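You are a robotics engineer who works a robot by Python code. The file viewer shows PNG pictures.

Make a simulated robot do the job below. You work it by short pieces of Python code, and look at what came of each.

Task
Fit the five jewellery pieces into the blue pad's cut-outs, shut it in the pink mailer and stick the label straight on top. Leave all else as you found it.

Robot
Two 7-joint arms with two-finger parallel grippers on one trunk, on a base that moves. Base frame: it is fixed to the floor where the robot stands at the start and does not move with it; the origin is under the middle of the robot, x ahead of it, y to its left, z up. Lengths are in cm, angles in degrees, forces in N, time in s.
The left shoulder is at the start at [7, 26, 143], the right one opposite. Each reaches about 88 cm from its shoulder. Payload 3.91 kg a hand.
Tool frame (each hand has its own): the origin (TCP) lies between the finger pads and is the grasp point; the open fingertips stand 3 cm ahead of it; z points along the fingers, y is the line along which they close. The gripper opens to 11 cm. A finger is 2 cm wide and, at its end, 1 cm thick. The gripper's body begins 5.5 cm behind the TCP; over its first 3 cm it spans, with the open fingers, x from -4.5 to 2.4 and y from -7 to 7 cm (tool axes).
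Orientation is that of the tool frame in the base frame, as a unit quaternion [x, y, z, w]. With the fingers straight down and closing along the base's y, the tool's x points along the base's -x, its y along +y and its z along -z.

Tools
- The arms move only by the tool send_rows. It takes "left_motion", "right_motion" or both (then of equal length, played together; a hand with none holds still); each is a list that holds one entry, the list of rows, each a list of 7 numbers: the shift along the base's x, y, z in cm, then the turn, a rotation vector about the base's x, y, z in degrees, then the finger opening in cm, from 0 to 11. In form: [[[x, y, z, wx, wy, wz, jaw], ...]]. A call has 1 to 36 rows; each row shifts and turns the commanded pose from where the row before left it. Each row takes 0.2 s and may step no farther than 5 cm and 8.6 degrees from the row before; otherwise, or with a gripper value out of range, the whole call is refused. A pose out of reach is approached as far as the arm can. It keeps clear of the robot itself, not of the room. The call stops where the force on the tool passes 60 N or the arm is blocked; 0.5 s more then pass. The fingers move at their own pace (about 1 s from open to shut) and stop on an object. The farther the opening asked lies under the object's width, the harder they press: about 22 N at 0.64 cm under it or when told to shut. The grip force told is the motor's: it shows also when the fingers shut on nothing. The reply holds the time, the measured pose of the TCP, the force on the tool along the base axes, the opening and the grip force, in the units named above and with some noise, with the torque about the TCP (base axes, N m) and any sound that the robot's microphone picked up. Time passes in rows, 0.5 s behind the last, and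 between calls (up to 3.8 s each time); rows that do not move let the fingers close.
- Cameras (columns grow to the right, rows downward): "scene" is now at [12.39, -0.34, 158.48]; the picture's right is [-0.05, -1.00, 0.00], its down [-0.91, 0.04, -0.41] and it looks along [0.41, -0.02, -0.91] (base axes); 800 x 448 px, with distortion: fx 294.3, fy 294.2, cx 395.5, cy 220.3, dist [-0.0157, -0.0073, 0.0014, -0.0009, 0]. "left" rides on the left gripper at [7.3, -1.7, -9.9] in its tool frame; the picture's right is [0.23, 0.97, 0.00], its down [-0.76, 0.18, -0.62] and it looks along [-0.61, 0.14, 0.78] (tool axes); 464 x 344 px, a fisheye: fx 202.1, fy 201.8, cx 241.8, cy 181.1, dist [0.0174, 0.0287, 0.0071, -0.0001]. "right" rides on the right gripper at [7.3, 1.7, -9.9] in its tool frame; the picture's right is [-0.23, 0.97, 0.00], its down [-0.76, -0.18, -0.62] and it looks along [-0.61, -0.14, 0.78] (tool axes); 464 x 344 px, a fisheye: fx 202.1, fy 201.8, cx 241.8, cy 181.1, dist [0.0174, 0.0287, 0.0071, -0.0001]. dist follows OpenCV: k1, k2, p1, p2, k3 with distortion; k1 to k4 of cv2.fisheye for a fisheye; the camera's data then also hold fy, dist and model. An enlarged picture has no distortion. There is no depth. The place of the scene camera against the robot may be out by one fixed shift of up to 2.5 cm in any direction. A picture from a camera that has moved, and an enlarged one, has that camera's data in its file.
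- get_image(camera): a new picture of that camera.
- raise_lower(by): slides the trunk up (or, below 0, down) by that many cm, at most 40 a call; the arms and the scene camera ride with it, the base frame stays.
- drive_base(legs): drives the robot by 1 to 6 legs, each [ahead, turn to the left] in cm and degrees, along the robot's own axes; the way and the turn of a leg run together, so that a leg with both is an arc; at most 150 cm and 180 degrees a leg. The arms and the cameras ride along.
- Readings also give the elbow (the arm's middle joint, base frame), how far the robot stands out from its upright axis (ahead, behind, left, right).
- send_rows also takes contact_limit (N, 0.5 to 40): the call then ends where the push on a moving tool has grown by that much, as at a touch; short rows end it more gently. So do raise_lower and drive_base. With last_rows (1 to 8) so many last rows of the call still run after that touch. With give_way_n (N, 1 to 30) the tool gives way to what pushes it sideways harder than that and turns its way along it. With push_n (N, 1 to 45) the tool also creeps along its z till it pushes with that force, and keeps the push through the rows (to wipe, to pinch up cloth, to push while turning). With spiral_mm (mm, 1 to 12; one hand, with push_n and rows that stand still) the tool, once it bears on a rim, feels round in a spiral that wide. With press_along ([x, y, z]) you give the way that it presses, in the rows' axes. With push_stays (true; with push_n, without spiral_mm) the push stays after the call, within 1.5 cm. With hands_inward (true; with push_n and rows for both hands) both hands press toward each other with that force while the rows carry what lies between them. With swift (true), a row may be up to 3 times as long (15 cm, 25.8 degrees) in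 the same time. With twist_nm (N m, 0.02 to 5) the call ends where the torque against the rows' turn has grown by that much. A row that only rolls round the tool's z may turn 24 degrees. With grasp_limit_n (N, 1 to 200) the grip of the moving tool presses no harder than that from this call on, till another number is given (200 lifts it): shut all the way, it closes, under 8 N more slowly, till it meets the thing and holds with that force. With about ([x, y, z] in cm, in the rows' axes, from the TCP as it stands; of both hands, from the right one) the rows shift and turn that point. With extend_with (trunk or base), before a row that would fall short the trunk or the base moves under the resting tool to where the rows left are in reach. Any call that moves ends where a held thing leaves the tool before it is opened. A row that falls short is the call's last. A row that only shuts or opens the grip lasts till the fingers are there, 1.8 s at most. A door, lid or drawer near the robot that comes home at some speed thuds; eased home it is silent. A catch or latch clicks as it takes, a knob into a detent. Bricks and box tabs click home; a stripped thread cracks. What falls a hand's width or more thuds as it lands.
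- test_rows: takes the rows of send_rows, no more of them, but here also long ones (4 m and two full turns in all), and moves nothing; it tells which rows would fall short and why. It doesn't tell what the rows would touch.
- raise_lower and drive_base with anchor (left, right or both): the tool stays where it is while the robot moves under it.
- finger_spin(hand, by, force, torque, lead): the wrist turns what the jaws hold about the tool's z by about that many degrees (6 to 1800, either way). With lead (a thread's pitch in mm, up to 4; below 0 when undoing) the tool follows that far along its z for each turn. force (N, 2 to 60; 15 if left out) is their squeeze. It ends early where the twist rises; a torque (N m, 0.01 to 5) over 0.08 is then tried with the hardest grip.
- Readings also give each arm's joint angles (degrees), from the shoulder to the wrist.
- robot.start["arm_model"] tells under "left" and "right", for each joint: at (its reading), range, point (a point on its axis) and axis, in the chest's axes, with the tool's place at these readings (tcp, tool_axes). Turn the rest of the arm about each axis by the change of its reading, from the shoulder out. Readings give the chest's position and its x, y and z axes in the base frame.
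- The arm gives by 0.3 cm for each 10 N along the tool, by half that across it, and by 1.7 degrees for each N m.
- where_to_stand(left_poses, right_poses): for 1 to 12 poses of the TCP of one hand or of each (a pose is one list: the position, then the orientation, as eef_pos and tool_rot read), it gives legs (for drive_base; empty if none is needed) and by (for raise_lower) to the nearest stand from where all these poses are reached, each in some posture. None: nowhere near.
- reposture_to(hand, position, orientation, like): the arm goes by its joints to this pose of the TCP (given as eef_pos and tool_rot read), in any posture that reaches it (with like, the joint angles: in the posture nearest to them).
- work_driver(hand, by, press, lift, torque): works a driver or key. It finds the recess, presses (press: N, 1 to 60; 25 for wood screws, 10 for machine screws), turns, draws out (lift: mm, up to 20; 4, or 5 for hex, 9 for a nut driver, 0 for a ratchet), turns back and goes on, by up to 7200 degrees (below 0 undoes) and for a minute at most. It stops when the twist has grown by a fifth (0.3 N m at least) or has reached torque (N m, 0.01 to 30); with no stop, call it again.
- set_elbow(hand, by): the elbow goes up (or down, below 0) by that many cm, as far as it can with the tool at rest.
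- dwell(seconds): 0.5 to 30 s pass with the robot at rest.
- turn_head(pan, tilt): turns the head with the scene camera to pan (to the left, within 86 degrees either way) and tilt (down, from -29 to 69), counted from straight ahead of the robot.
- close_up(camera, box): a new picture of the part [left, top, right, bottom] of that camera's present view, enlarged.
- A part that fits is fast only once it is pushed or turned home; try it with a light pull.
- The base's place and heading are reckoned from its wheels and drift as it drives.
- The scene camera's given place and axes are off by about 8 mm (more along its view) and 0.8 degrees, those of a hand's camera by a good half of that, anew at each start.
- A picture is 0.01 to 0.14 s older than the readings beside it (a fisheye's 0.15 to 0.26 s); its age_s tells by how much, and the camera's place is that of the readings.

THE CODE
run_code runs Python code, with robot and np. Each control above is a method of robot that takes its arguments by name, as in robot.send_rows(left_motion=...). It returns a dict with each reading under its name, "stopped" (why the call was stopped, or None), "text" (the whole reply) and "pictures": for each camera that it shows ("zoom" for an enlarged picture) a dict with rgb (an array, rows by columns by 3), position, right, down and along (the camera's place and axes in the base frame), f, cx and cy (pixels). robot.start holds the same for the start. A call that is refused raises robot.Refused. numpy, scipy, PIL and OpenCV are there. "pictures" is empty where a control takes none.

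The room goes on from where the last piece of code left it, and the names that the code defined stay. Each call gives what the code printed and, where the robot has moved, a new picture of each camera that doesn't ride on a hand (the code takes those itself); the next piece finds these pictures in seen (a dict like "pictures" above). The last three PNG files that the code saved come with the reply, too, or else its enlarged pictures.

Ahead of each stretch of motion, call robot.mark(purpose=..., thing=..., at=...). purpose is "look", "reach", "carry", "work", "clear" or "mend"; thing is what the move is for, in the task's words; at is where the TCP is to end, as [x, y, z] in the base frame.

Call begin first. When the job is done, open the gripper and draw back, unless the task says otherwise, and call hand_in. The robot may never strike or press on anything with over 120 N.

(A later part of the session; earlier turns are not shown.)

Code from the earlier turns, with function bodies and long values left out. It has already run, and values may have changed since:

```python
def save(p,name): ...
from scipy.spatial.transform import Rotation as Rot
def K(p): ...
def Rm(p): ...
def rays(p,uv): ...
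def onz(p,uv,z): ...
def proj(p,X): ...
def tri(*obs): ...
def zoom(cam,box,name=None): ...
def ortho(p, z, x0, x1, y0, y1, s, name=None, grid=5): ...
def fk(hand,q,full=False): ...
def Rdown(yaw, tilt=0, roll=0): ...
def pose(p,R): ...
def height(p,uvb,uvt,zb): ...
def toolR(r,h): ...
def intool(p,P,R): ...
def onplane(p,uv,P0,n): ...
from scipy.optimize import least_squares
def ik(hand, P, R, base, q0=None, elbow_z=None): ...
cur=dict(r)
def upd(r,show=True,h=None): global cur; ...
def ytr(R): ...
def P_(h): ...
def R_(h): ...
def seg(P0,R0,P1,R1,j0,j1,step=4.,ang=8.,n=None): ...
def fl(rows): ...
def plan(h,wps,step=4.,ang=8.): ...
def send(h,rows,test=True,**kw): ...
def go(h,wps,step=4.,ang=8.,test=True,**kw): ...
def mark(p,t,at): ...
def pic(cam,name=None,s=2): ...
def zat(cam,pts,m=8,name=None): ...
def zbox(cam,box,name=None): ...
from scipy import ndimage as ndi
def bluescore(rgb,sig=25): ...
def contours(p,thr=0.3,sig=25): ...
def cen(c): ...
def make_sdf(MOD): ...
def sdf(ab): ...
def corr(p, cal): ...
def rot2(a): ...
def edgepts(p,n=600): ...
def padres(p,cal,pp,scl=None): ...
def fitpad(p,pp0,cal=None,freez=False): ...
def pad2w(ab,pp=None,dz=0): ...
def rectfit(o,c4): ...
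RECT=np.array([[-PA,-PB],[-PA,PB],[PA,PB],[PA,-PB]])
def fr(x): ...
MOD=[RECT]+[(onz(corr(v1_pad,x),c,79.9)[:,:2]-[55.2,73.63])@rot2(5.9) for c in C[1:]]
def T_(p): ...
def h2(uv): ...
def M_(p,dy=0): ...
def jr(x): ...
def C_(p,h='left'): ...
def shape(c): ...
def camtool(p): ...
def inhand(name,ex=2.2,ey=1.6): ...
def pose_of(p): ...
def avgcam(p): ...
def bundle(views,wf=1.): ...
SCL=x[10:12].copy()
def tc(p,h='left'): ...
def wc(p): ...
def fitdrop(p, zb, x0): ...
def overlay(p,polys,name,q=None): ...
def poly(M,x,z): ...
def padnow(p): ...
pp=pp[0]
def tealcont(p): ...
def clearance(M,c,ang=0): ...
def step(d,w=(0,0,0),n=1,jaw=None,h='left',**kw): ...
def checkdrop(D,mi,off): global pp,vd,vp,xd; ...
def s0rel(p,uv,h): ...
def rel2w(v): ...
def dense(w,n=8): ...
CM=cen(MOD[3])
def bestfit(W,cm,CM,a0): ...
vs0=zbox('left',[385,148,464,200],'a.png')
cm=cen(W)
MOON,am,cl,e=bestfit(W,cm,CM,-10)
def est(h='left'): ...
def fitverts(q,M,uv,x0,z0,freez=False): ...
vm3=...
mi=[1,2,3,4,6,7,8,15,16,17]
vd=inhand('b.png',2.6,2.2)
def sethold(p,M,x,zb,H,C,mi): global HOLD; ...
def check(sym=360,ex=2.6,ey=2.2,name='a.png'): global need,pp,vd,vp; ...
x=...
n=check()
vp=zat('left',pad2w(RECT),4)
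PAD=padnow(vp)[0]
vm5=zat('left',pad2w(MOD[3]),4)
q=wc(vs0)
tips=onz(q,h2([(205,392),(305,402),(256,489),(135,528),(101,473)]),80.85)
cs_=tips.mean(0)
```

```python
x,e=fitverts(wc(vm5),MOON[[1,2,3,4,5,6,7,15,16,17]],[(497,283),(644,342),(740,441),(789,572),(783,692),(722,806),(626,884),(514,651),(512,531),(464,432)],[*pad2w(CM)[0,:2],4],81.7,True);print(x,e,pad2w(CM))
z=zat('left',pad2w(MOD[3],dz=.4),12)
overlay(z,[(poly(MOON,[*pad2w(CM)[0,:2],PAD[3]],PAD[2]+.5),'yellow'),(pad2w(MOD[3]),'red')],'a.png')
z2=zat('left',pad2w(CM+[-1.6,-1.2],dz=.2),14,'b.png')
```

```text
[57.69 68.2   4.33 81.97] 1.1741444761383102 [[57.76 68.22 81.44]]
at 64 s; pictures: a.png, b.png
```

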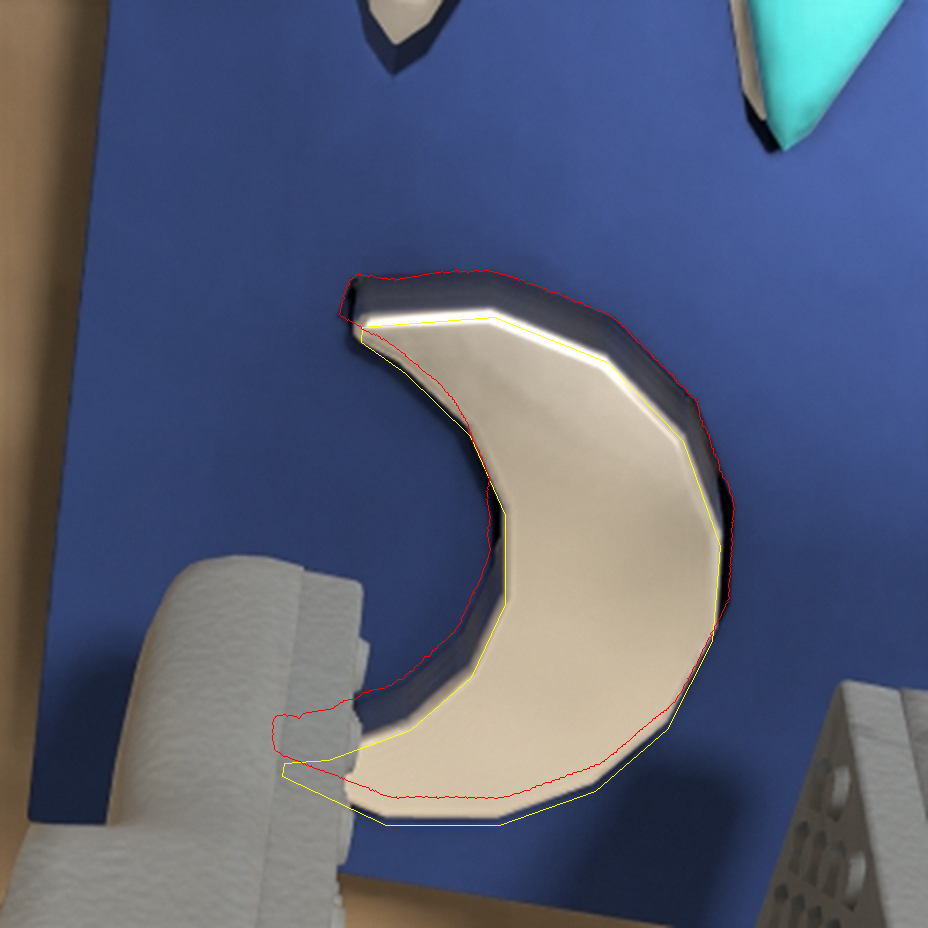

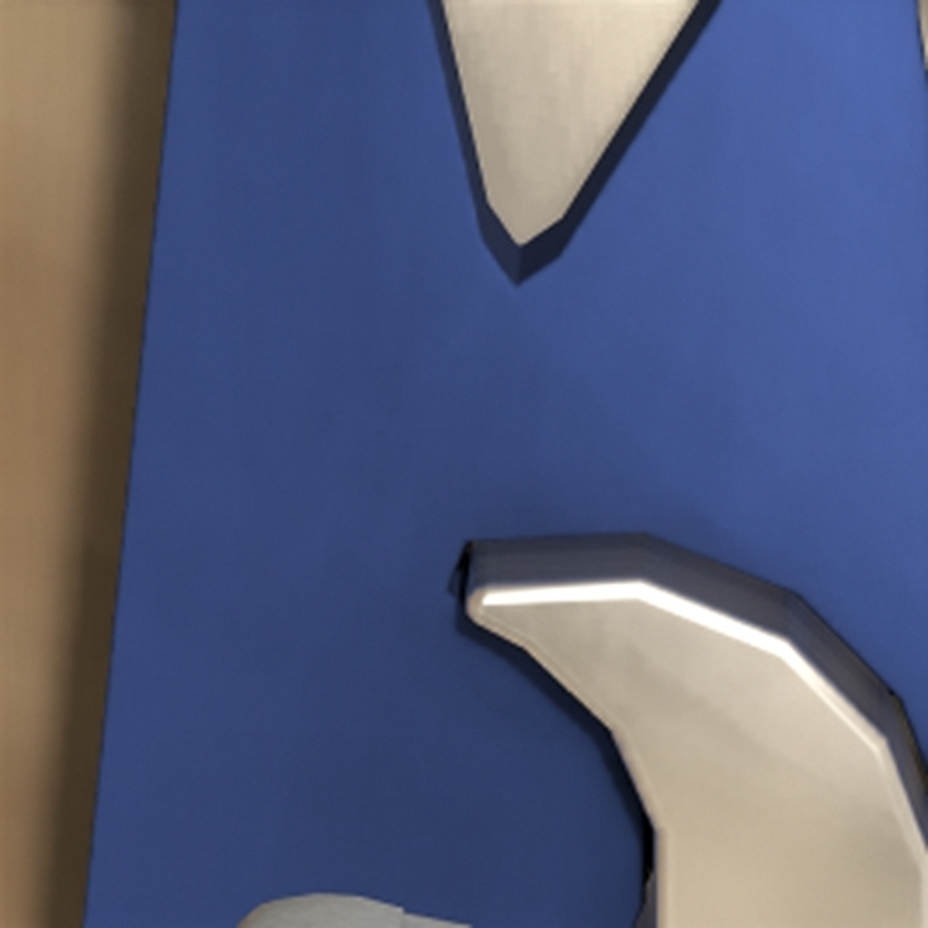

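```python
vm5_pad=vp;vm5_pp=PAD.copy()
mark('reach','jewellery piece (star)',[80,56.8,83.4])
go('left',[([74,58,87.5],Rdown(14,10),4.5)])
r=upd(robot.raise_lower(by=-11,anchor='left'))
Rs=Rdown(14,10)
tip=np.array([80.3,56.8,84.0])
go('left',[(tip-Rs.apply([0,0,3]),Rs,4.5,2.)])
PLs=pic('left','a.png')
vs1=zat('left',[[78,54.5,81],[83,54.5,81],[78,59.5,81],[83,59.5,81]],2,'b.png')
```

```text
left pos [74.1, 58.03, 87.47] ytr [13.6 10.   0.2] F [0.8, 0.3, -0.2] w 4.49 gf 0.0 q [10.3, 21.9, 75.7, 65.6, 14.0, -79.3, -27.6] elb [44.17, 41.99, 109.71]
 t 65.6 base [2.51, 24.65, -49.8] chest [2.55, 24.8, 143.15] stopped None
   left joints allow a turn about the tool's z of : [300.0, -310.0]
left pos [74.22, 57.97, 87.32] ytr [13.6 10.1  0.2] F [-0.1, 0.6, 0.1] w 4.49 gf 0.0 q [6.6, 24.2, 69.1, 83.9, 20.5, -99.5, -27.5] elb [44.16, 43.92, 99.2]
right pos [18.49, -7.41, 83.44] ytr [-49.9  -0.2   0.1] F [0.4, -0.2, 0.3] w 11.0 gf 0.0 q [-0.2, 0.5, -32.7, 111.5, 1.3, -111.2, 31.6] elb [-9.96, 1.85, 94.19]
 t 67.7 base [2.51, 24.65, -49.8] chest [2.61, 24.7, 131.97] stopped None
left pos [79.81, 56.85, 86.83] ytr [14.2  9.8  0. ] F [0.4, -0.7, 0.2] w 4.49 gf 0.0 q [12.7, 30.1, 65.0, 70.6, 19.9, -93.4, -24.4] elb [48.41, 43.67, 102.04]
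 t 68.9 base [2.51, 24.65, -49.8] chest [2.57, 24.72, 131.99] stopped None
   left joints allow a turn about the tool's z of : [300.0, -330.0]
at 69 s; pictures: scene, a.png, b.png
```

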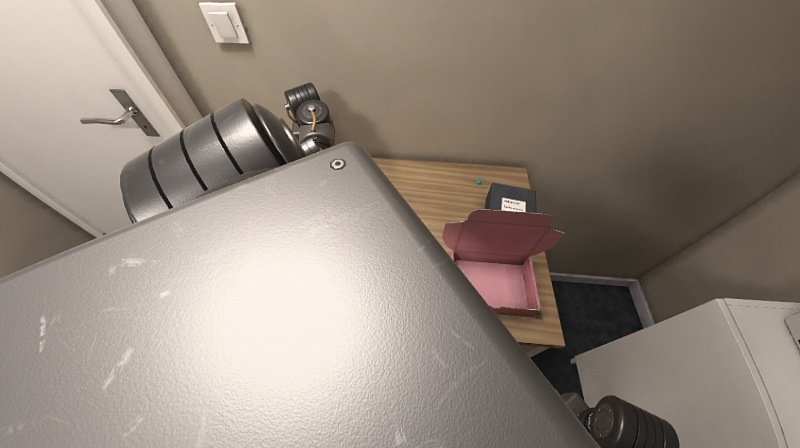

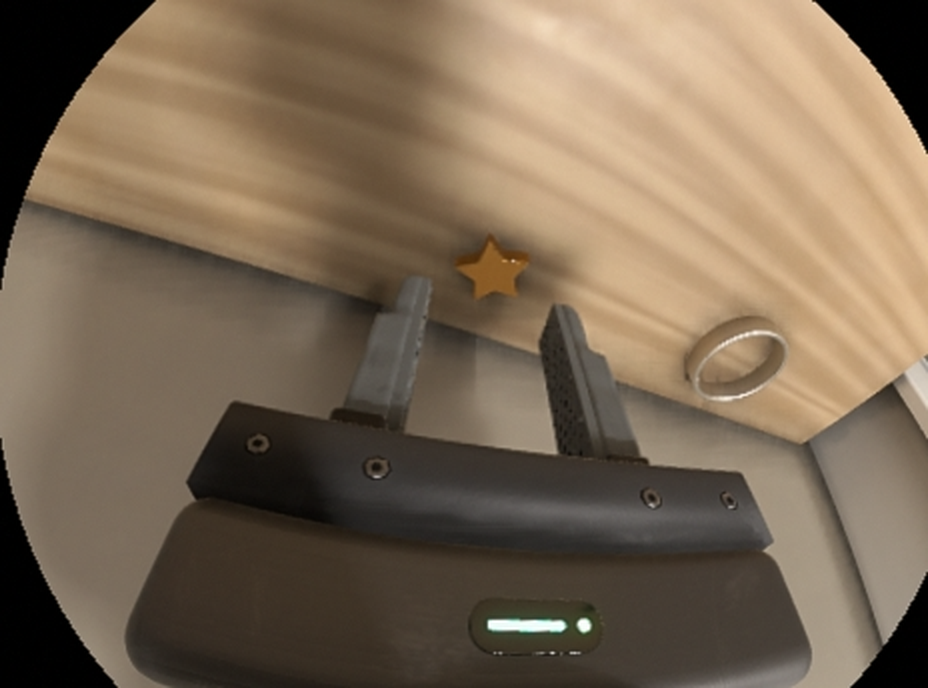

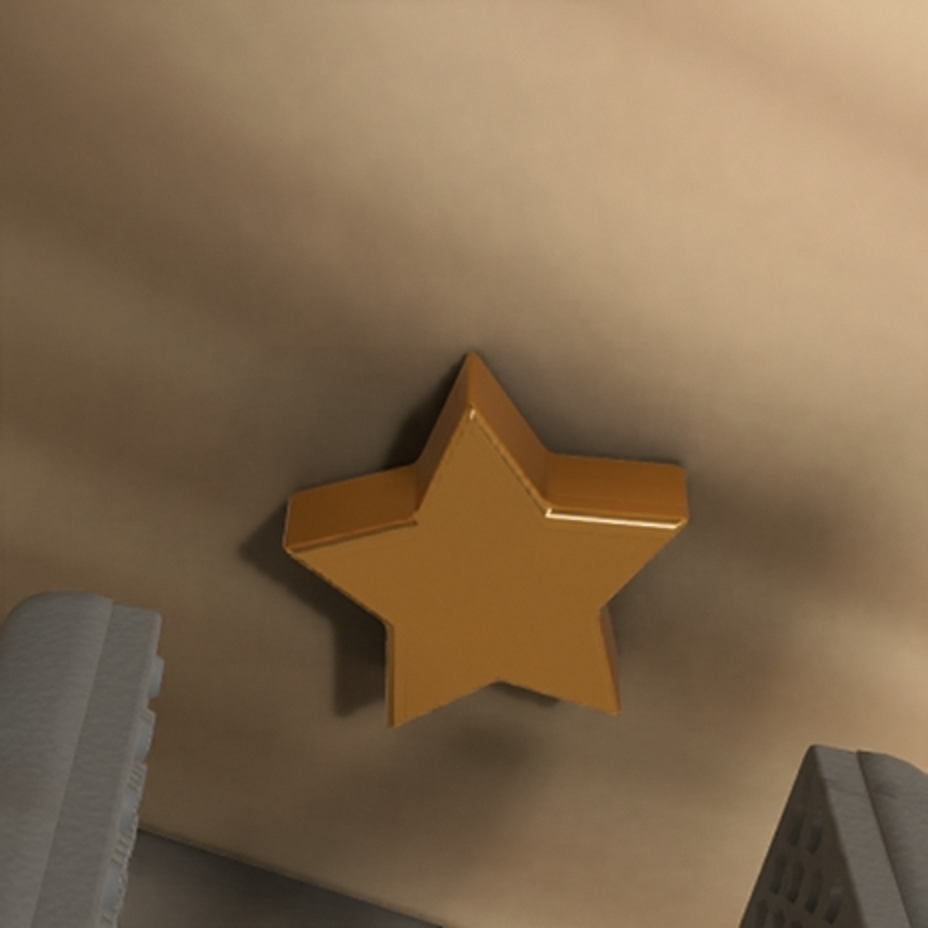

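```python
q=wc(vs1);print(height(q,h2((472,350)),h2((471,406)),80),height(q,h2((549,453)),h2((548,508)),80))
sv=[(471,406),(548,508),(688,522),(601,610),(619,714),(499,682),(391,728),(388,623),(284,549),(415,517)]
W=onz(q,h2(sv),80.88)[:,:2];c=W.mean(0);rr=np.linalg.norm(W-c,axis=1);an=np.degrees(np.arctan2(*(W-c)[:,::-1].T));print(c,rr,an)
CS=cen(MOD[4])
ro,ri=rr[::2].mean(),rr[1::2].mean()
STAR=np.array([[(ro if k%2==0 else ri)*np.cos(np.radians(216-36*k)),(ro if k%2==0 else ri)*np.sin(np.radians(216-36*k))] for k in range(10)])
xs,e=fitverts(q,STAR,sv,[*c,-4],80.88);print(xs,e)
S_,a_,cl,e=bestfit(STAR,np.zeros(2),CS,0.5);print(a_,cl,e,S_.mean(0))
Pe,Re=pose_of(vs1)
Rs=Rdown(xs[2]+18,10)
tip=np.r_[xs[:2]+rot2(xs[2]+18)@[0.04,-(ro-ro*np.cos(np.radians(36)))/2],80.42];print(tip)
go('left',[(tip-Rs.apply([0,0,3])+P_('left')-Pe,Rs,4.2,1.2)])
vs2=inhand('a.png',2.8,2.6)
```

```text
(array([79.14, 56.35, 80.  ]), np.float64(0.84), np.float64(0.829937703209673)) (array([79.68, 57.36, 80.  ]), np.float64(0.81), np.float64(0.5145156117216684))
[80.57 57.29] [1.73 0.93 1.75 0.96 1.74 0.97 1.73 0.94 1.76 0.94] [-147.38  177.27  140.37  105.77   68.7    32.22   -3.16  -40.79  -75.37
 -111.5 ]
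[80.57 57.29 -3.36 80.88] 0.6184662727900466
0.11359106974116101 0.08923533881449605 0.01100475362369893 [ 0. -0.]
[80.65 57.14 80.42]
left pos [80.18, 56.9, 83.31] ytr [14.7 10.3 -0.5] F [0.6, 0.7, -0.1] w 4.23 gf 0.0 q [14.5, 29.6, 67.7, 63.9, 18.5, -86.1, -25.1] elb [49.14, 42.9, 101.52]
 t 70.5 base [2.51, 24.65, -49.8] chest [2.6, 24.71, 131.99] stopped None
   left joints allow a turn about the tool's z of : [300.0, -320.0]
at 71 s; pictures: scene, a.png
```

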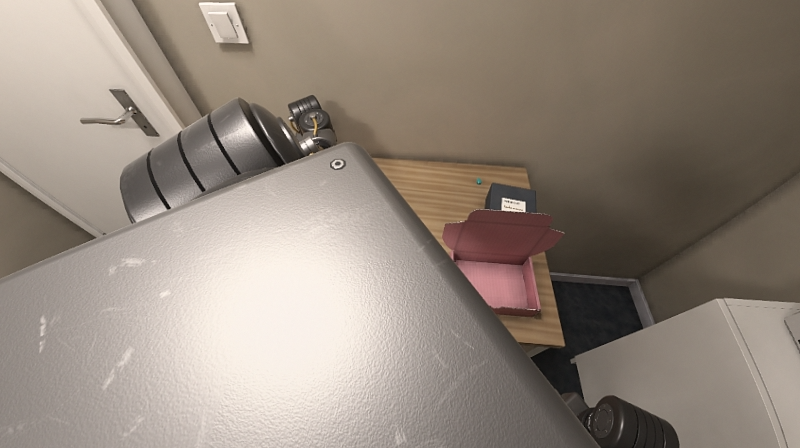

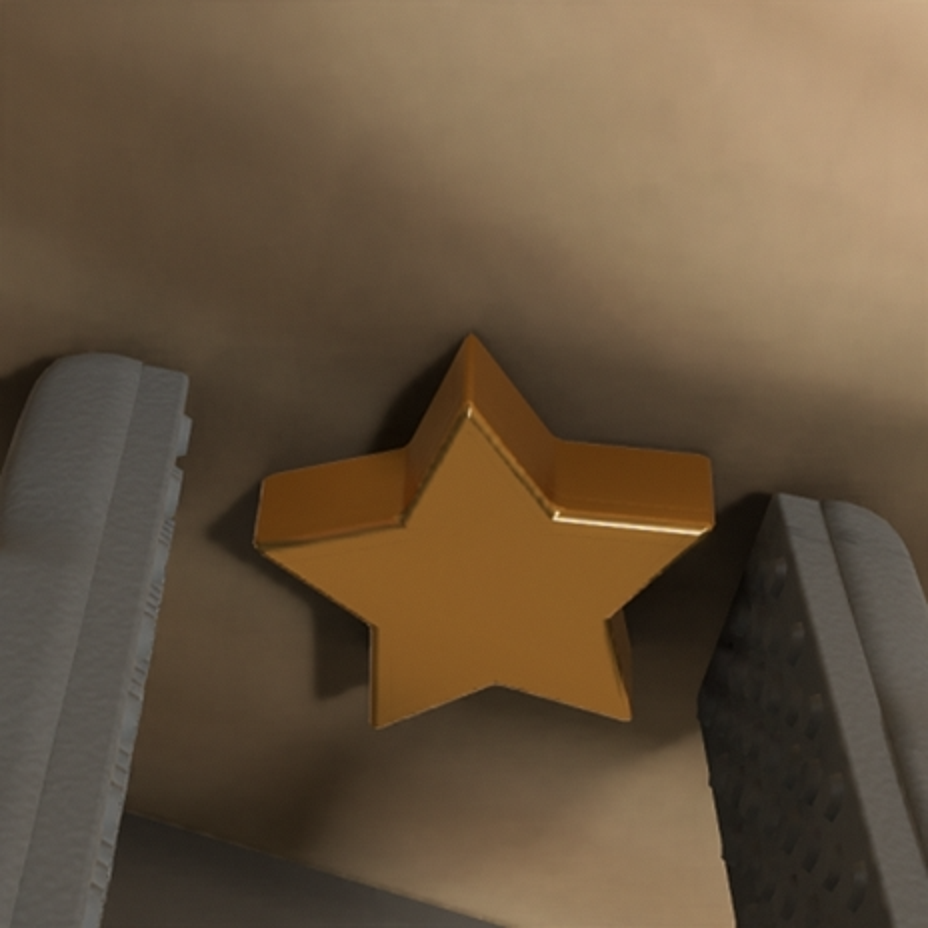

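```python
sv=[(470,401),(557,510),(715,526),(610,617),(631,721),(497,685),(374,729),(373,625),(253,544),(402,516)]
x,e=fitverts(wc(vs2),STAR,sv,xs[:3],80.88,True);Pe,Re=pose_of(vs2);print(x,e,Pe+Re.apply([0,0,3]))
x,e=fitverts(wc(vs2),STAR,sv,xs[:3],80.88);print(x,e)
d=x[:2]+rot2(x[2]+18)@[0.04,-.166]-(Pe+Re.apply([0,0,3]))[:2];print(d)
if np.linalg.norm(d)<.4:
    send('left',[[*d,0,0,0,0,3.8],[0,0,0,0,0,0,0]],test=False,grasp_limit_n=12)
    vs3=inhand('a.png',2.8,2.6)
```

```text
[80.61 57.19 -3.58 81.04] 0.5645460984399855 [80.73 56.96 80.44]
[80.73 57.25 -3.58 80.88] 0.9786539723524925
[0.09 0.14]
left pos [80.22, 57.06, 83.36] ytr [14.8 10.3 -0.5] F [-0.8, 0.7, 0.6] w 3.17 gf 10.3 q [14.6, 29.9, 67.8, 63.5, 18.3, -86.1, -25.1] elb [49.09, 42.97, 101.85]
 t 71.6 base [2.51, 24.65, -49.8] chest [2.59, 24.7, 131.99] stopped None
   left joints allow a turn about the tool's z of : [300.0, -320.0]
at 72 s; pictures: scene, a.png
```

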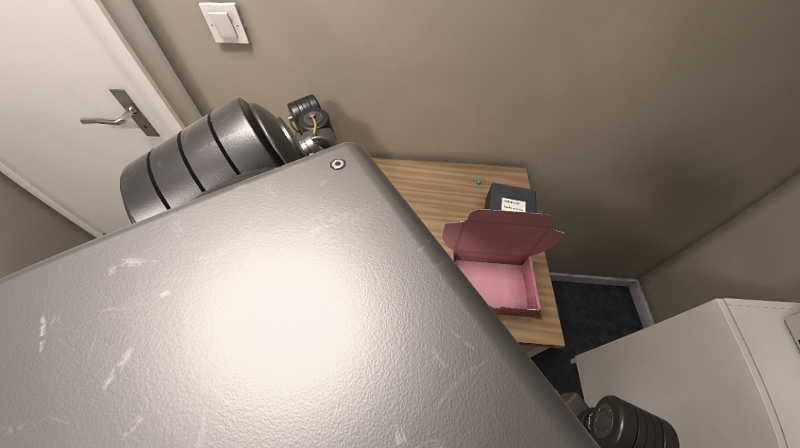

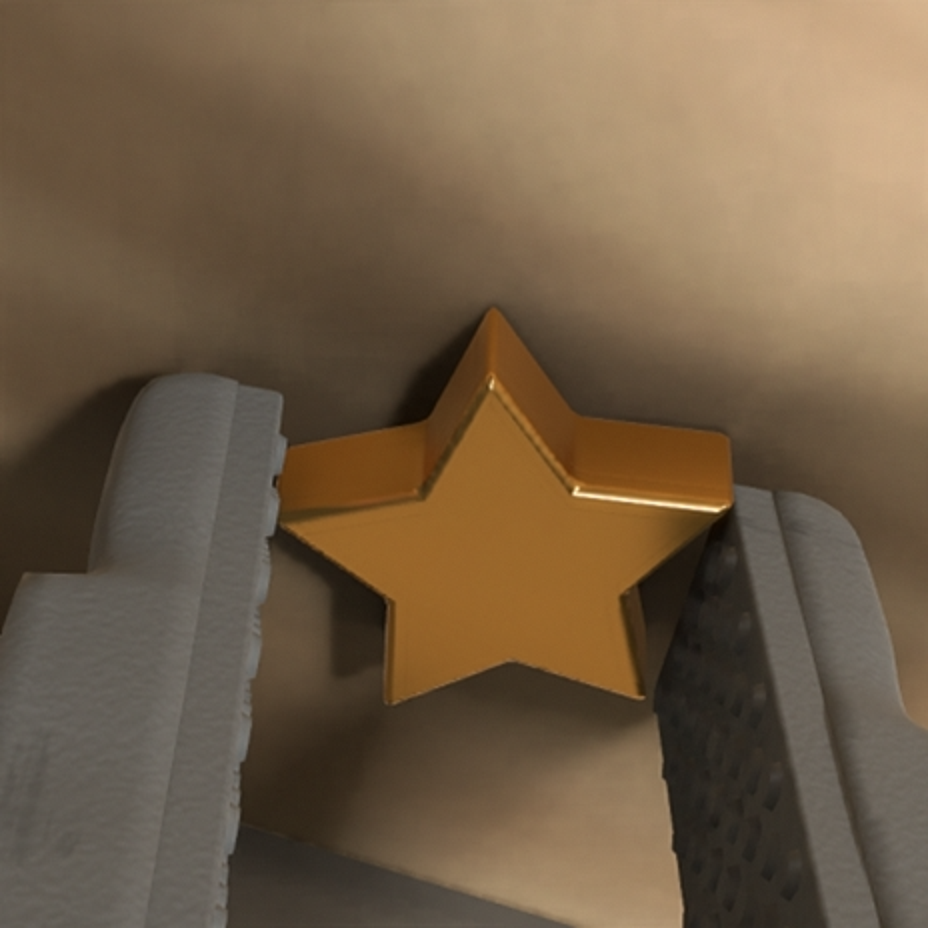

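```python
sv=[(491,374),(576,485),(735,504),(622,593),(645,699),(513,661),(387,706),(390,599),(418,492)]
x,e=fitverts(wc(vs3),STAR[[0,1,2,3,4,5,6,7,9]],sv,xs[:3],80.88,True);print(x,e)
x,e=fitverts(wc(vs3),STAR[[0,1,2,3,4,5,6,7,9]],sv,xs[:3],80.95);print(x,e)
sethold(vs3,STAR,x,80.07,.88,CS,[4])
def placepose(gap,extra=0):
    R=Rot.from_euler('z',PAD[3]+extra,degrees=True)*HOLD['R'].inv();return pad2w(HOLD['C'],dz=gap)[0]-R.apply(HOLD['o']),R
Pt,Rt=placepose(1.3);print(Pt,ytr(Rt))
mark('carry','jewellery piece (star)',placepose(-.25)[0])
go('left',[(P_('left')+[0,0,1.6],None,None,.8),(Pt+[1.,-.7,.8],Rt),(Pt,None,None,1.)])
n=check(72,2.8,2.6)
vp2=zat('left',pad2w(RECT),4,'b.png')
```

```text
[80.55 57.34 -4.36 80.89] 0.9503424031861585
[80.5  57.32 -4.36 80.95] 0.9926961032203493
[55.2  73.69 86.09] [23.2 10.3 -0.5]
left pos [55.23, 73.74, 86.21] ytr [23.1 10.1 -0.3] F [0.4, 0.5, -0.4] w 3.16 gf 11.1 q [-2.3, 17.5, 104.2, 93.5, 16.0, -103.1, -46.3] elb [36.31, 47.05, 96.97]
 t 74.5 base [2.51, 24.65, -49.8] chest [2.56, 24.73, 131.99] stopped None
   left joints allow a turn about the tool's z of : [180.0, -10.0]
pad (array([55.54, 71.38, 81.35,  4.  ]), np.float64(0.021557571348979336), np.float64(0.6256239600665557)) piece [55.37 73.91 82.93] [3.99 0.19 0.08]
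need [0.011, -0.026, -1.579, 0.006]
at 74 s; pictures: scene, a.png, b.png
```

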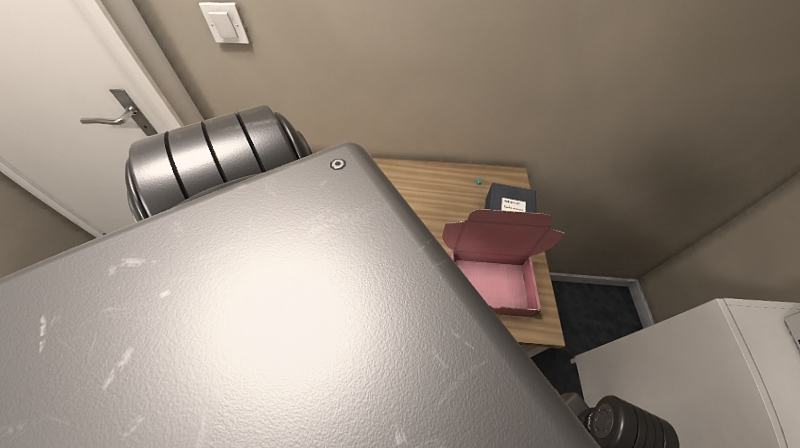

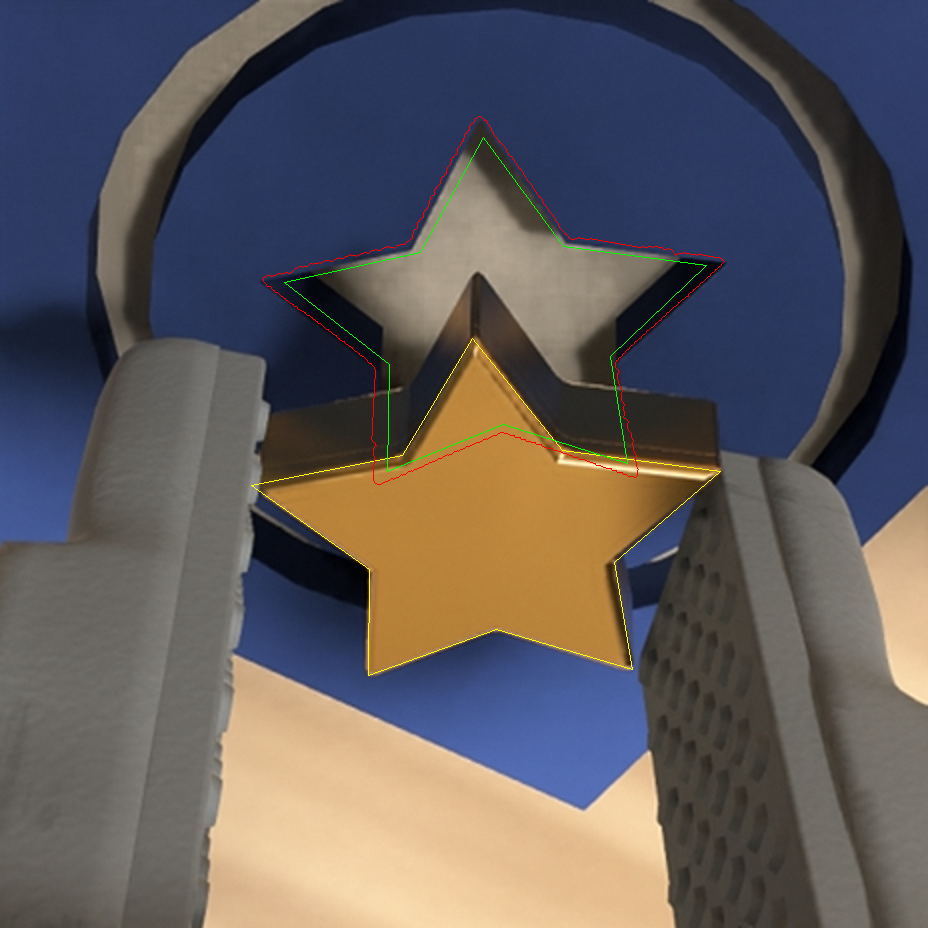

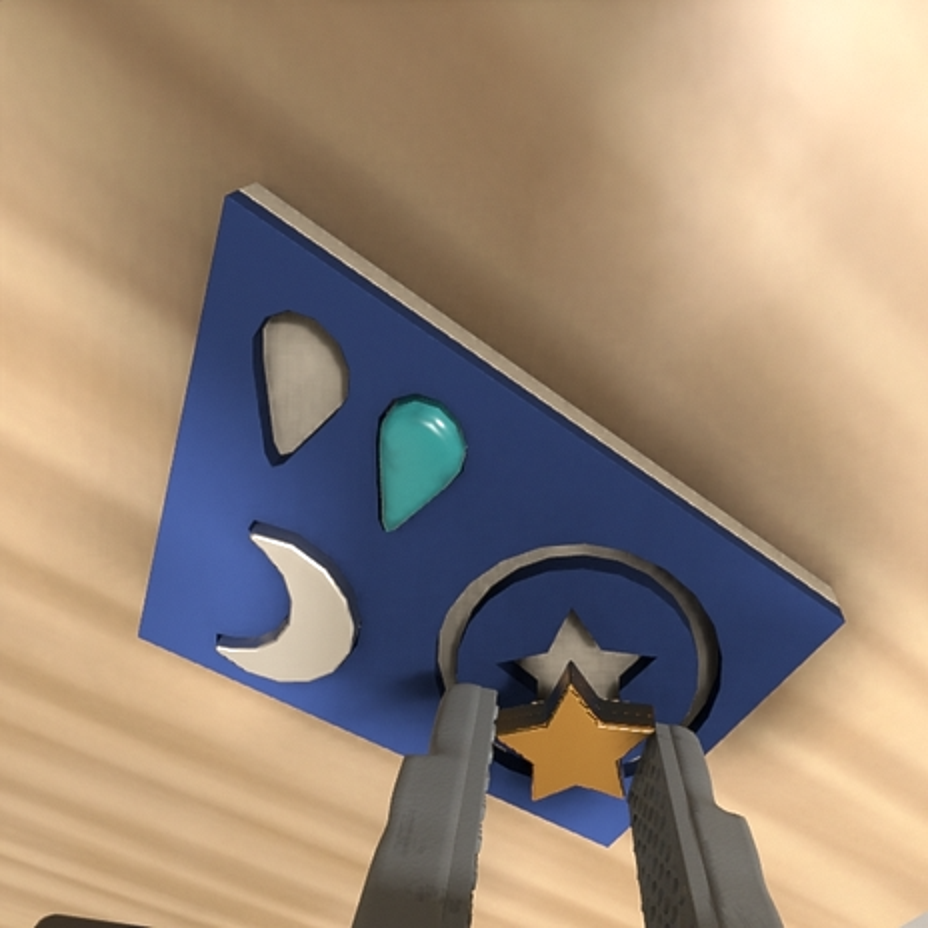

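```python
def bluescore(rgb,sig=25):
    f=rgb.astype(np.float32);b=f[...,2];d=b-f[...,0]
    m0=(d>25)&(d>0.35*b);m=ndi.binary_erosion(m0,iterations=4).astype(np.float32)
    for it,(sg,t) in enumerate(((20,.3),(12,.2),(7,.12),(5,.1))):
        w=ndi.gaussian_filter(m,sg)+1e-9
        loc=np.stack([ndi.gaussian_filter(f[...,c]*m,sg)/w for c in range(3)],-1)
        dist=np.linalg.norm(f-loc,axis=-1)/(np.linalg.norm(loc,axis=-1)+1e-3)
        m=ndi.binary_erosion(m0&(dist<t),iterations=3).astype(np.float32)
    return np.minimum(dist,1.5)
def modelpts():
    out=[]
    for k,m in enumerate(MOD):
        w=dense(m,40) if k==0 else m[::max(1,len(m)//(60 if k<3 else 40))]
        g=np.stack([sdf(w+[.03,0])-sdf(w-[.03,0]),sdf(w+[0,.03])-sdf(w-[0,.03])],1)/.06;nn=np.linalg.norm(g,axis=1);ok=nn>.9
        out.append(np.c_[w[ok],g[ok]/nn[ok,None],np.full(ok.sum(),k)])
    return np.vstack(out)
MP=modelpts();SKIP=[3,6]
def refine(p,pp,dbg=None):
    q=wc(p);f=p['rgb'].astype(np.float32);mp=MP[~np.isin(MP[:,4],SKIP)];H,W=f.shape[:2]
    for it in range(3):
        u=proj(q,pad2w(mp[:,:2],pp));tg=proj(q,pad2w(mp[:,:2]+.02*mp[:,[3,2]]*[-1,1],pp))-u;o=proj(q,pad2w(mp[:,:2]+.02*mp[:,2:4],pp))-u
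        n=tg[:,::-1]*[1,-1];n/=np.linalg.norm(n,axis=1)[:,None];n*=np.sign((n*o).sum(1))[:,None]
        ts=np.arange(-6,4.01,.25);S=u[:,None]+ts[None,:,None]*n[:,None]
        pr=np.stack([ndi.map_coordinates(f[...,c],[S[...,1],S[...,0]],order=1,mode='nearest') for c in range(3)],-1)
        ref=pr[:,:6].mean(1);ok=(ref[:,2]-ref[:,0]>.35*ref[:,2])&(ref[:,2]>35)&(u.min(1)>8)&(u[:,0]<W-8)&(u[:,1]<H-8)
        ds=np.linalg.norm(pr-ref[:,None],axis=-1)/np.linalg.norm(ref,axis=1)[:,None]
        E=[]
        for i in np.where(ok)[0]:
            k=np.argmax(ds[i]>.16)
            if ds[i].max()<.2 or k<8 or k>len(ts)-8: continue
            g=np.linalg.norm(pr[i,k-2:k+8]-pr[i,k-6:k+4],axis=-1);w=np.maximum(g-.6*g.max(),0)
            E.append(u[i]+n[i]*(ts[k-4:k+6]@w/w.sum()))
        E=np.array(E)
        s=least_squares(lambda d:sdf((onz(q,E,pp[2]+d[2]-1)[:,:2]-pp[:2]-d[:2]+1)@rot2(pp[3]+d[3]-1)/SCL),np.ones(4),loss='cauchy',f_scale=.015,diff_step=3e-3);pp=pp+s.x-1
    return pp,round(float(np.median(abs(s.fun))),4),int((abs(s.fun)<.03).sum()),len(E)
def padnow(p):
    edgepts(p);return refine(p,fitpad(avgcam(p),PAD,freez=True)[0])
print(refine(vp,pp),refine(vm5_pad,vm5_pp),vm5_pp)
n=check(72,2.8,2.6)
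vm6=zat('left',pad2w(MOD[3],pp,dz=.3),3,'b.png');vm6_pp=pp.copy()
```

```text
(array([55.54, 71.37, 81.38,  3.91]), 0.0078, 263, 283) (array([55.59, 71.43, 81.47,  3.97]), 0.0107, 315, 347) [55.6  71.44 81.44  4.02]
pad (array([55.54, 71.37, 81.38,  3.91]), 0.0073, 263, 283) piece [55.37 73.91 82.93] [3.99 0.19 0.08]
need [0.017, -0.033, -1.551, -0.084]
at 74 s; pictures: a.png, b.png
```

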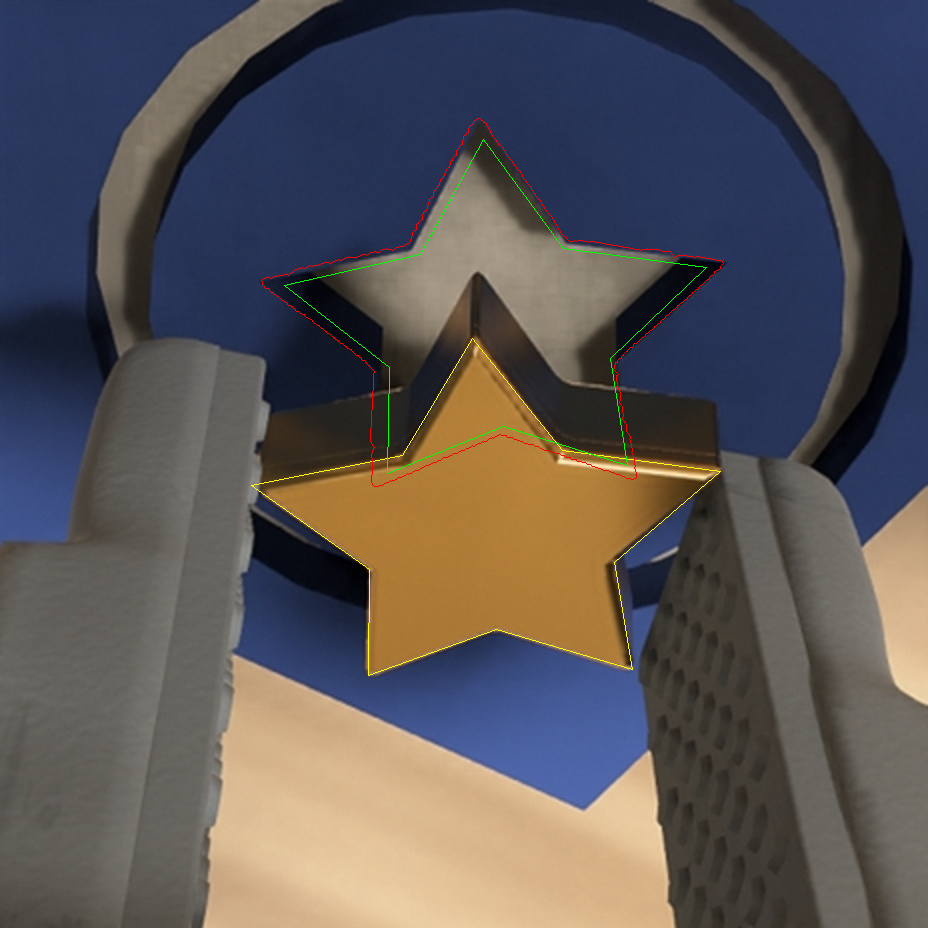

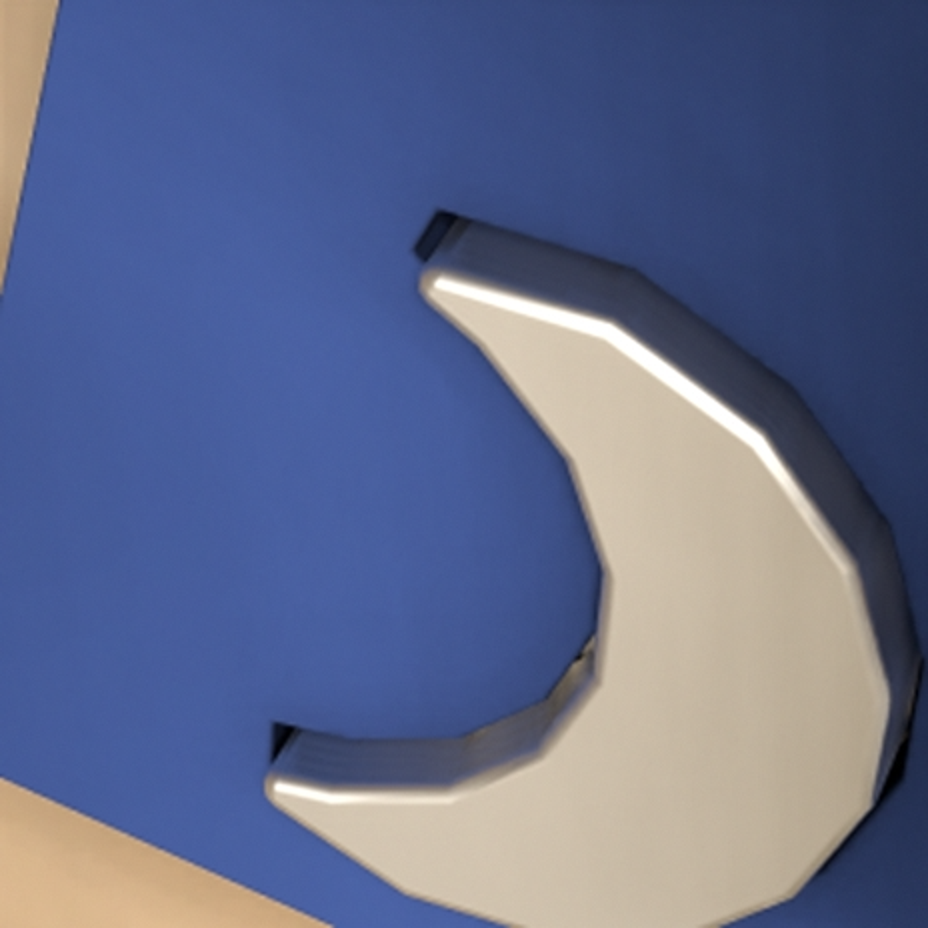

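```python
def inpad(p,pp):
    return intool(wc(p),pp[:3],Rot.from_euler('z',pp[3],degrees=True))
qa=inpad(vm5,np.array([55.59,71.43,81.47,3.97]));qb=inpad(vm6,vm6_pp)
for a_,b_ in (((497,290),(607,331)),((640,350),(760,441)),((340,300),(440,284)),((520,651),(602,684)),((519,531),(611,574))): print(tri((qa,h2(a_)),(qb,h2(b_))))
send('left',[[n[0],n[1],-.2,0,0,0,0]]+[[0,0,(n[2]+.2+.35)/3,0,0,0,0]]*3+[[0]*7],test=False)
n=check(72,2.8,2.6)
```

```text
(array([ 0.21, -4.  ,  0.31]), [0.004684075850305583, 0.004684075850306161])
(array([ 0.4 , -3.27,  0.22]), [0.0015383935369172506, 0.0015383935369173423])
(array([ 0.43, -4.69,  0.24]), [0.005542880270975281, 0.0055428802709743645])
(array([ 2.07, -3.53,  0.18]), [0.004343227967836832, 0.0043432279678368565])
(array([ 1.41, -3.66,  0.25]), [0.002026640143249186, 0.002026640143248627])
left pos [55.18, 73.58, 85.05] ytr [23.  10.2 -0.4] F [0.1, -0.2, 0.1] w 3.16 gf 11.3 q [-1.7, 17.2, 104.7, 91.8, 15.9, -100.9, -46.8] elb [36.14, 46.89, 96.96]
 t 75.7 base [2.51, 24.65, -49.8] chest [2.6, 24.71, 131.99] stopped None
   left joints allow a turn about the tool's z of : [190.0, -260.0]
pad (array([55.62, 71.39, 81.28,  3.91]), 0.007, 251, 277) piece [55.46 73.87 81.69] [3.9  0.14 0.04]
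need [0.002, 0.018, -0.41, 0.006]
at 76 s; pictures: scene, a.png
```

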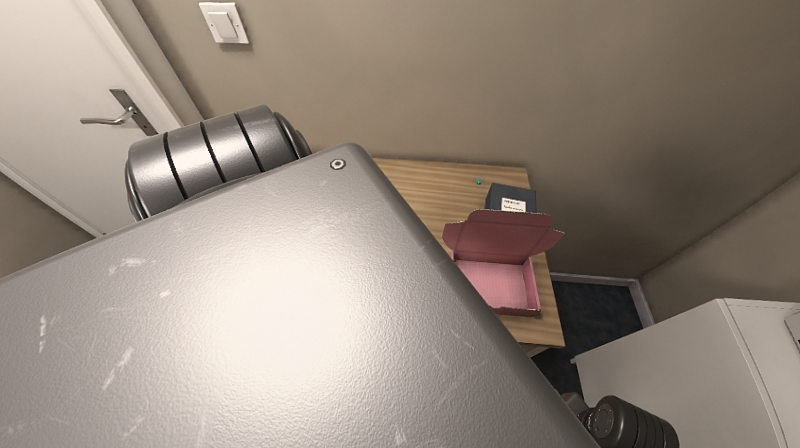

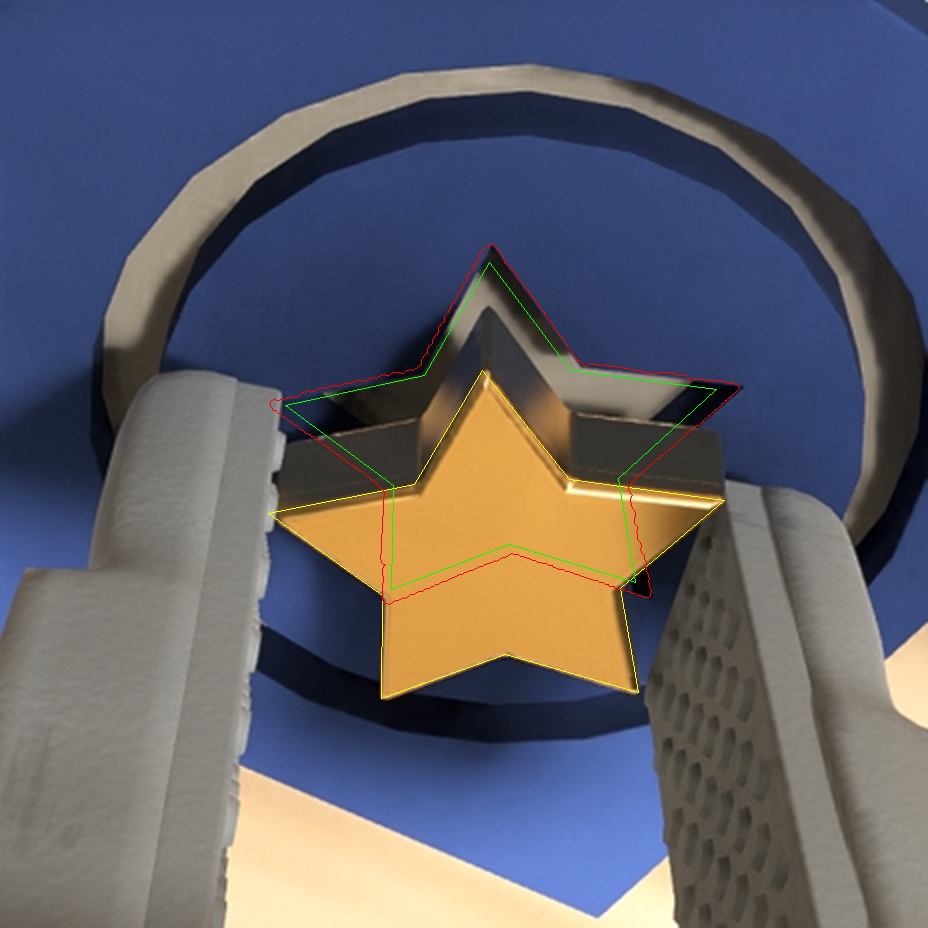

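```python
send('left',[[-.01,.01,-.1,0,0,0,0]]+[[0,0,-.1,0,0,0,0]]*6,test=False,contact_limit=2.5)
n=check(72,2.8,2.6)
```

```text
left pos [55.26, 73.54, 84.79] ytr [23.  10.3 -0.5] F [0.6, -0.1, 0.6] w 3.16 gf 11.1 q [-1.6, 17.2, 104.8, 91.5, 15.8, -100.5, -46.9] elb [36.5, 47.01, 96.75]
 t 77.1 base [2.51, 24.65, -49.8] chest [2.58, 24.69, 131.99] stopped stopped in row 5 (left hand): the force on the tool changed by as much as was asked; the commanded pose now lies on the row's line, as far along as the tool got
   left joints allow a turn about the tool's z of : [190.0, -260.0]
   stopped in row 5 (left hand) : the force on the tool changed by as much as was asked; the commanded pose now lies on the row's line, as far along as the tool got
pad (array([55.56, 71.3 , 81.35,  3.91]), 0.0081, 248, 276) piece [55.44 73.78 81.48] [3.91 0.04 0.02]
need [-0.044, 0.015, -0.124, 0.0]
at 77 s; pictures: scene, a.png
```

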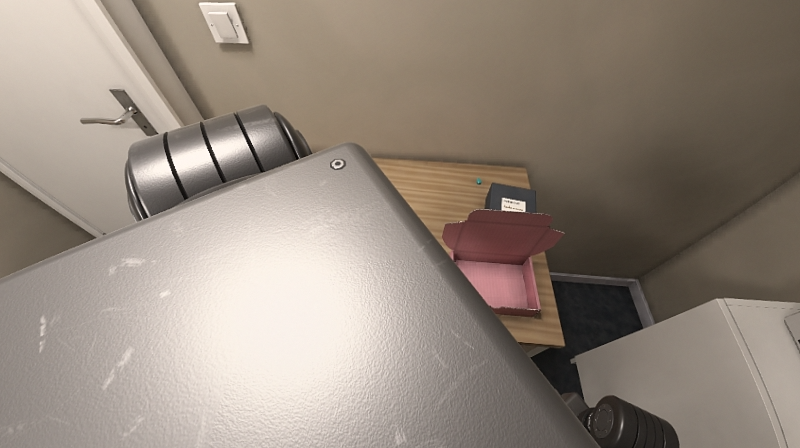

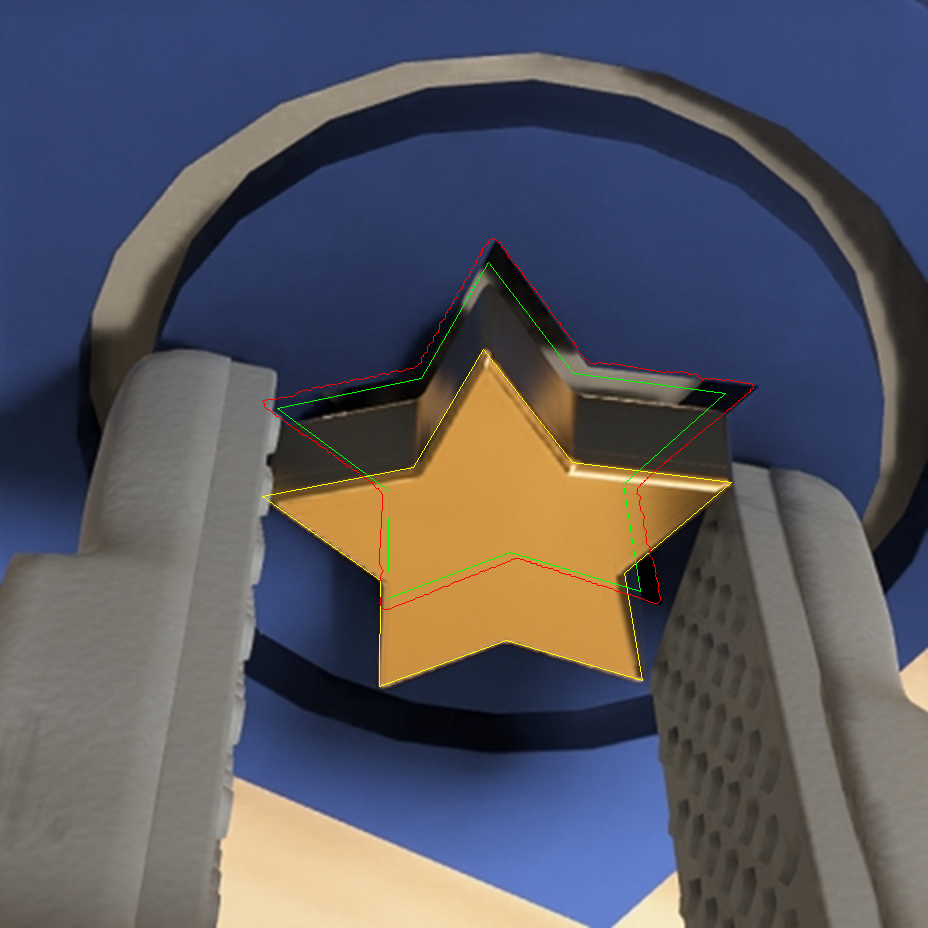

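```python
x,e=fitverts(wc(vs3),STAR[[0,1,2,3,4,5,6,7,9]],sv,xs[:3],80.82);sethold(vs3,STAR,x,79.94,.88,CS,[4])
n=check(72,2.8,2.6)
send('left',[[0,0,.2,0,0,0,0],[n[0]-.01,n[1],0,0,0,0,0],[0,0,-.08,0,0,0,0],[0]*7],test=False)
n=check(72,2.8,2.6)
```

```text
pad (array([55.56, 71.3 , 81.35,  3.91]), 0.0081, 247, 278) piece [55.54 73.85 81.35] [3.9  0.04 0.02]
need [-0.136, -0.051, 0.006, 0.012]
left pos [55.07, 73.66, 85.06] ytr [23.  10.2 -0.4] F [-0.5, 0.7, 0.0] w 3.16 gf 11.1 q [-1.7, 17.1, 104.8, 91.9, 15.8, -100.9, -46.9] elb [36.5, 46.64, 96.85]
 t 77.9 base [2.51, 24.65, -49.8] chest [2.6, 24.71, 131.99] stopped None
   left joints allow a turn about the tool's z of : [190.0, -260.0]
pad (array([55.56, 71.43, 81.4 ,  3.92]), 0.008, 239, 278) piece [55.42 73.97 81.58] [3.91 0.12 0.02]
need [-0.017, -0.043, -0.184, 0.012]
at 78 s; pictures: scene, a.png
```

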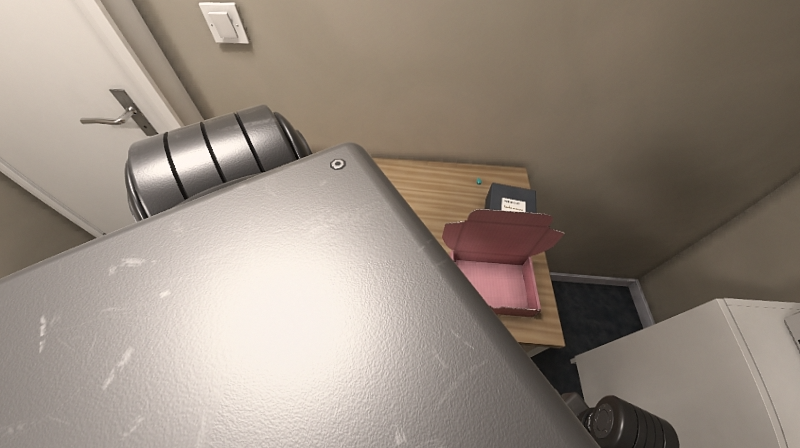

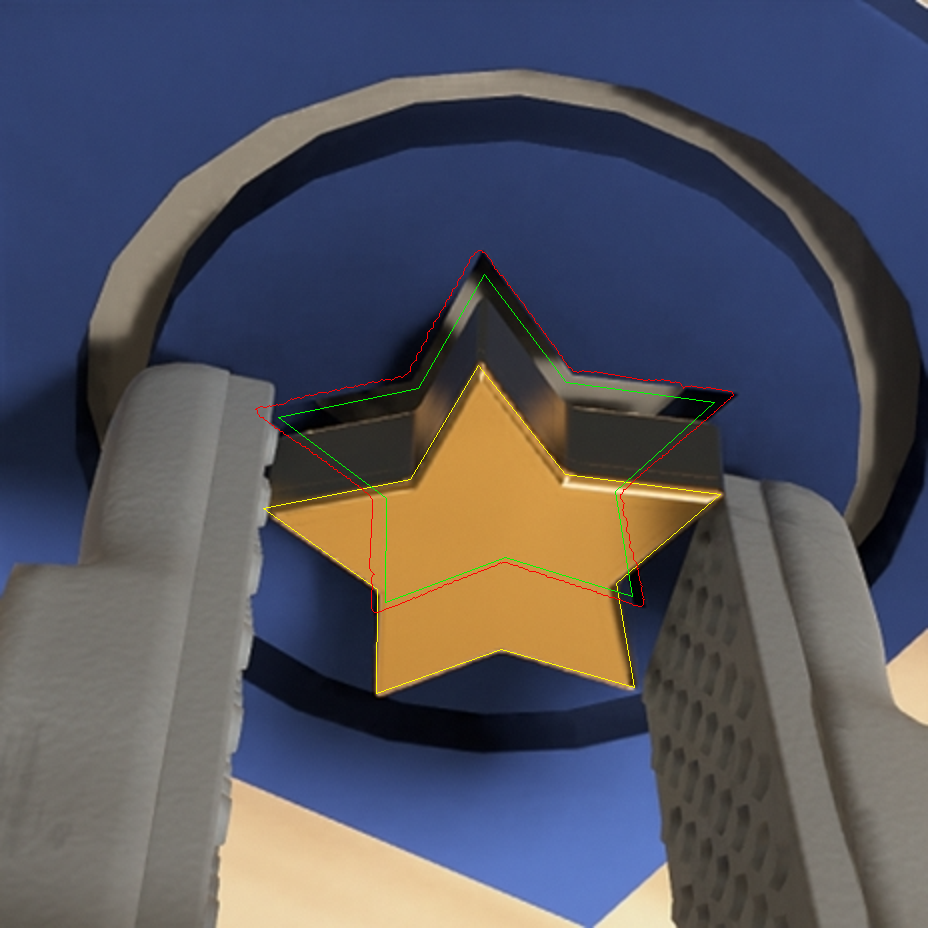

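```python
send('left',[[-.05,-.05,-.03,0,0,0,0]]+[[0,0,-.1,0,0,0,0]]*5,test=False,contact_limit=2.5)
n=check(72,2.8,2.6)
```

```text
left pos [54.96, 73.59, 84.85] ytr [23.  10.2 -0.4] F [0.4, 0.6, 0.9] w 3.16 gf 11.4 q [-1.6, 16.9, 104.9, 91.9, 15.8, -100.7, -47.0] elb [36.44, 46.66, 96.8]
 t 79.4 base [2.51, 24.65, -49.8] chest [2.58, 24.69, 131.99] stopped stopped in row 5 (left hand): the force on the tool changed by as much as was asked; the commanded pose now lies on the row's line, as far along as the tool got
   left joints allow a turn about the tool's z of : [190.0, -260.0]
   stopped in row 5 (left hand) : the force on the tool changed by as much as was asked; the commanded pose now lies on the row's line, as far along as the tool got
pad (array([55.51, 71.36, 81.39,  3.88]), 0.0086, 248, 275) piece [55.29 73.81 81.38] [3.87 0.11 0.  ]
need [0.058, 0.055, 0.01, 0.012]
at 79 s; pictures: scene, a.png
```

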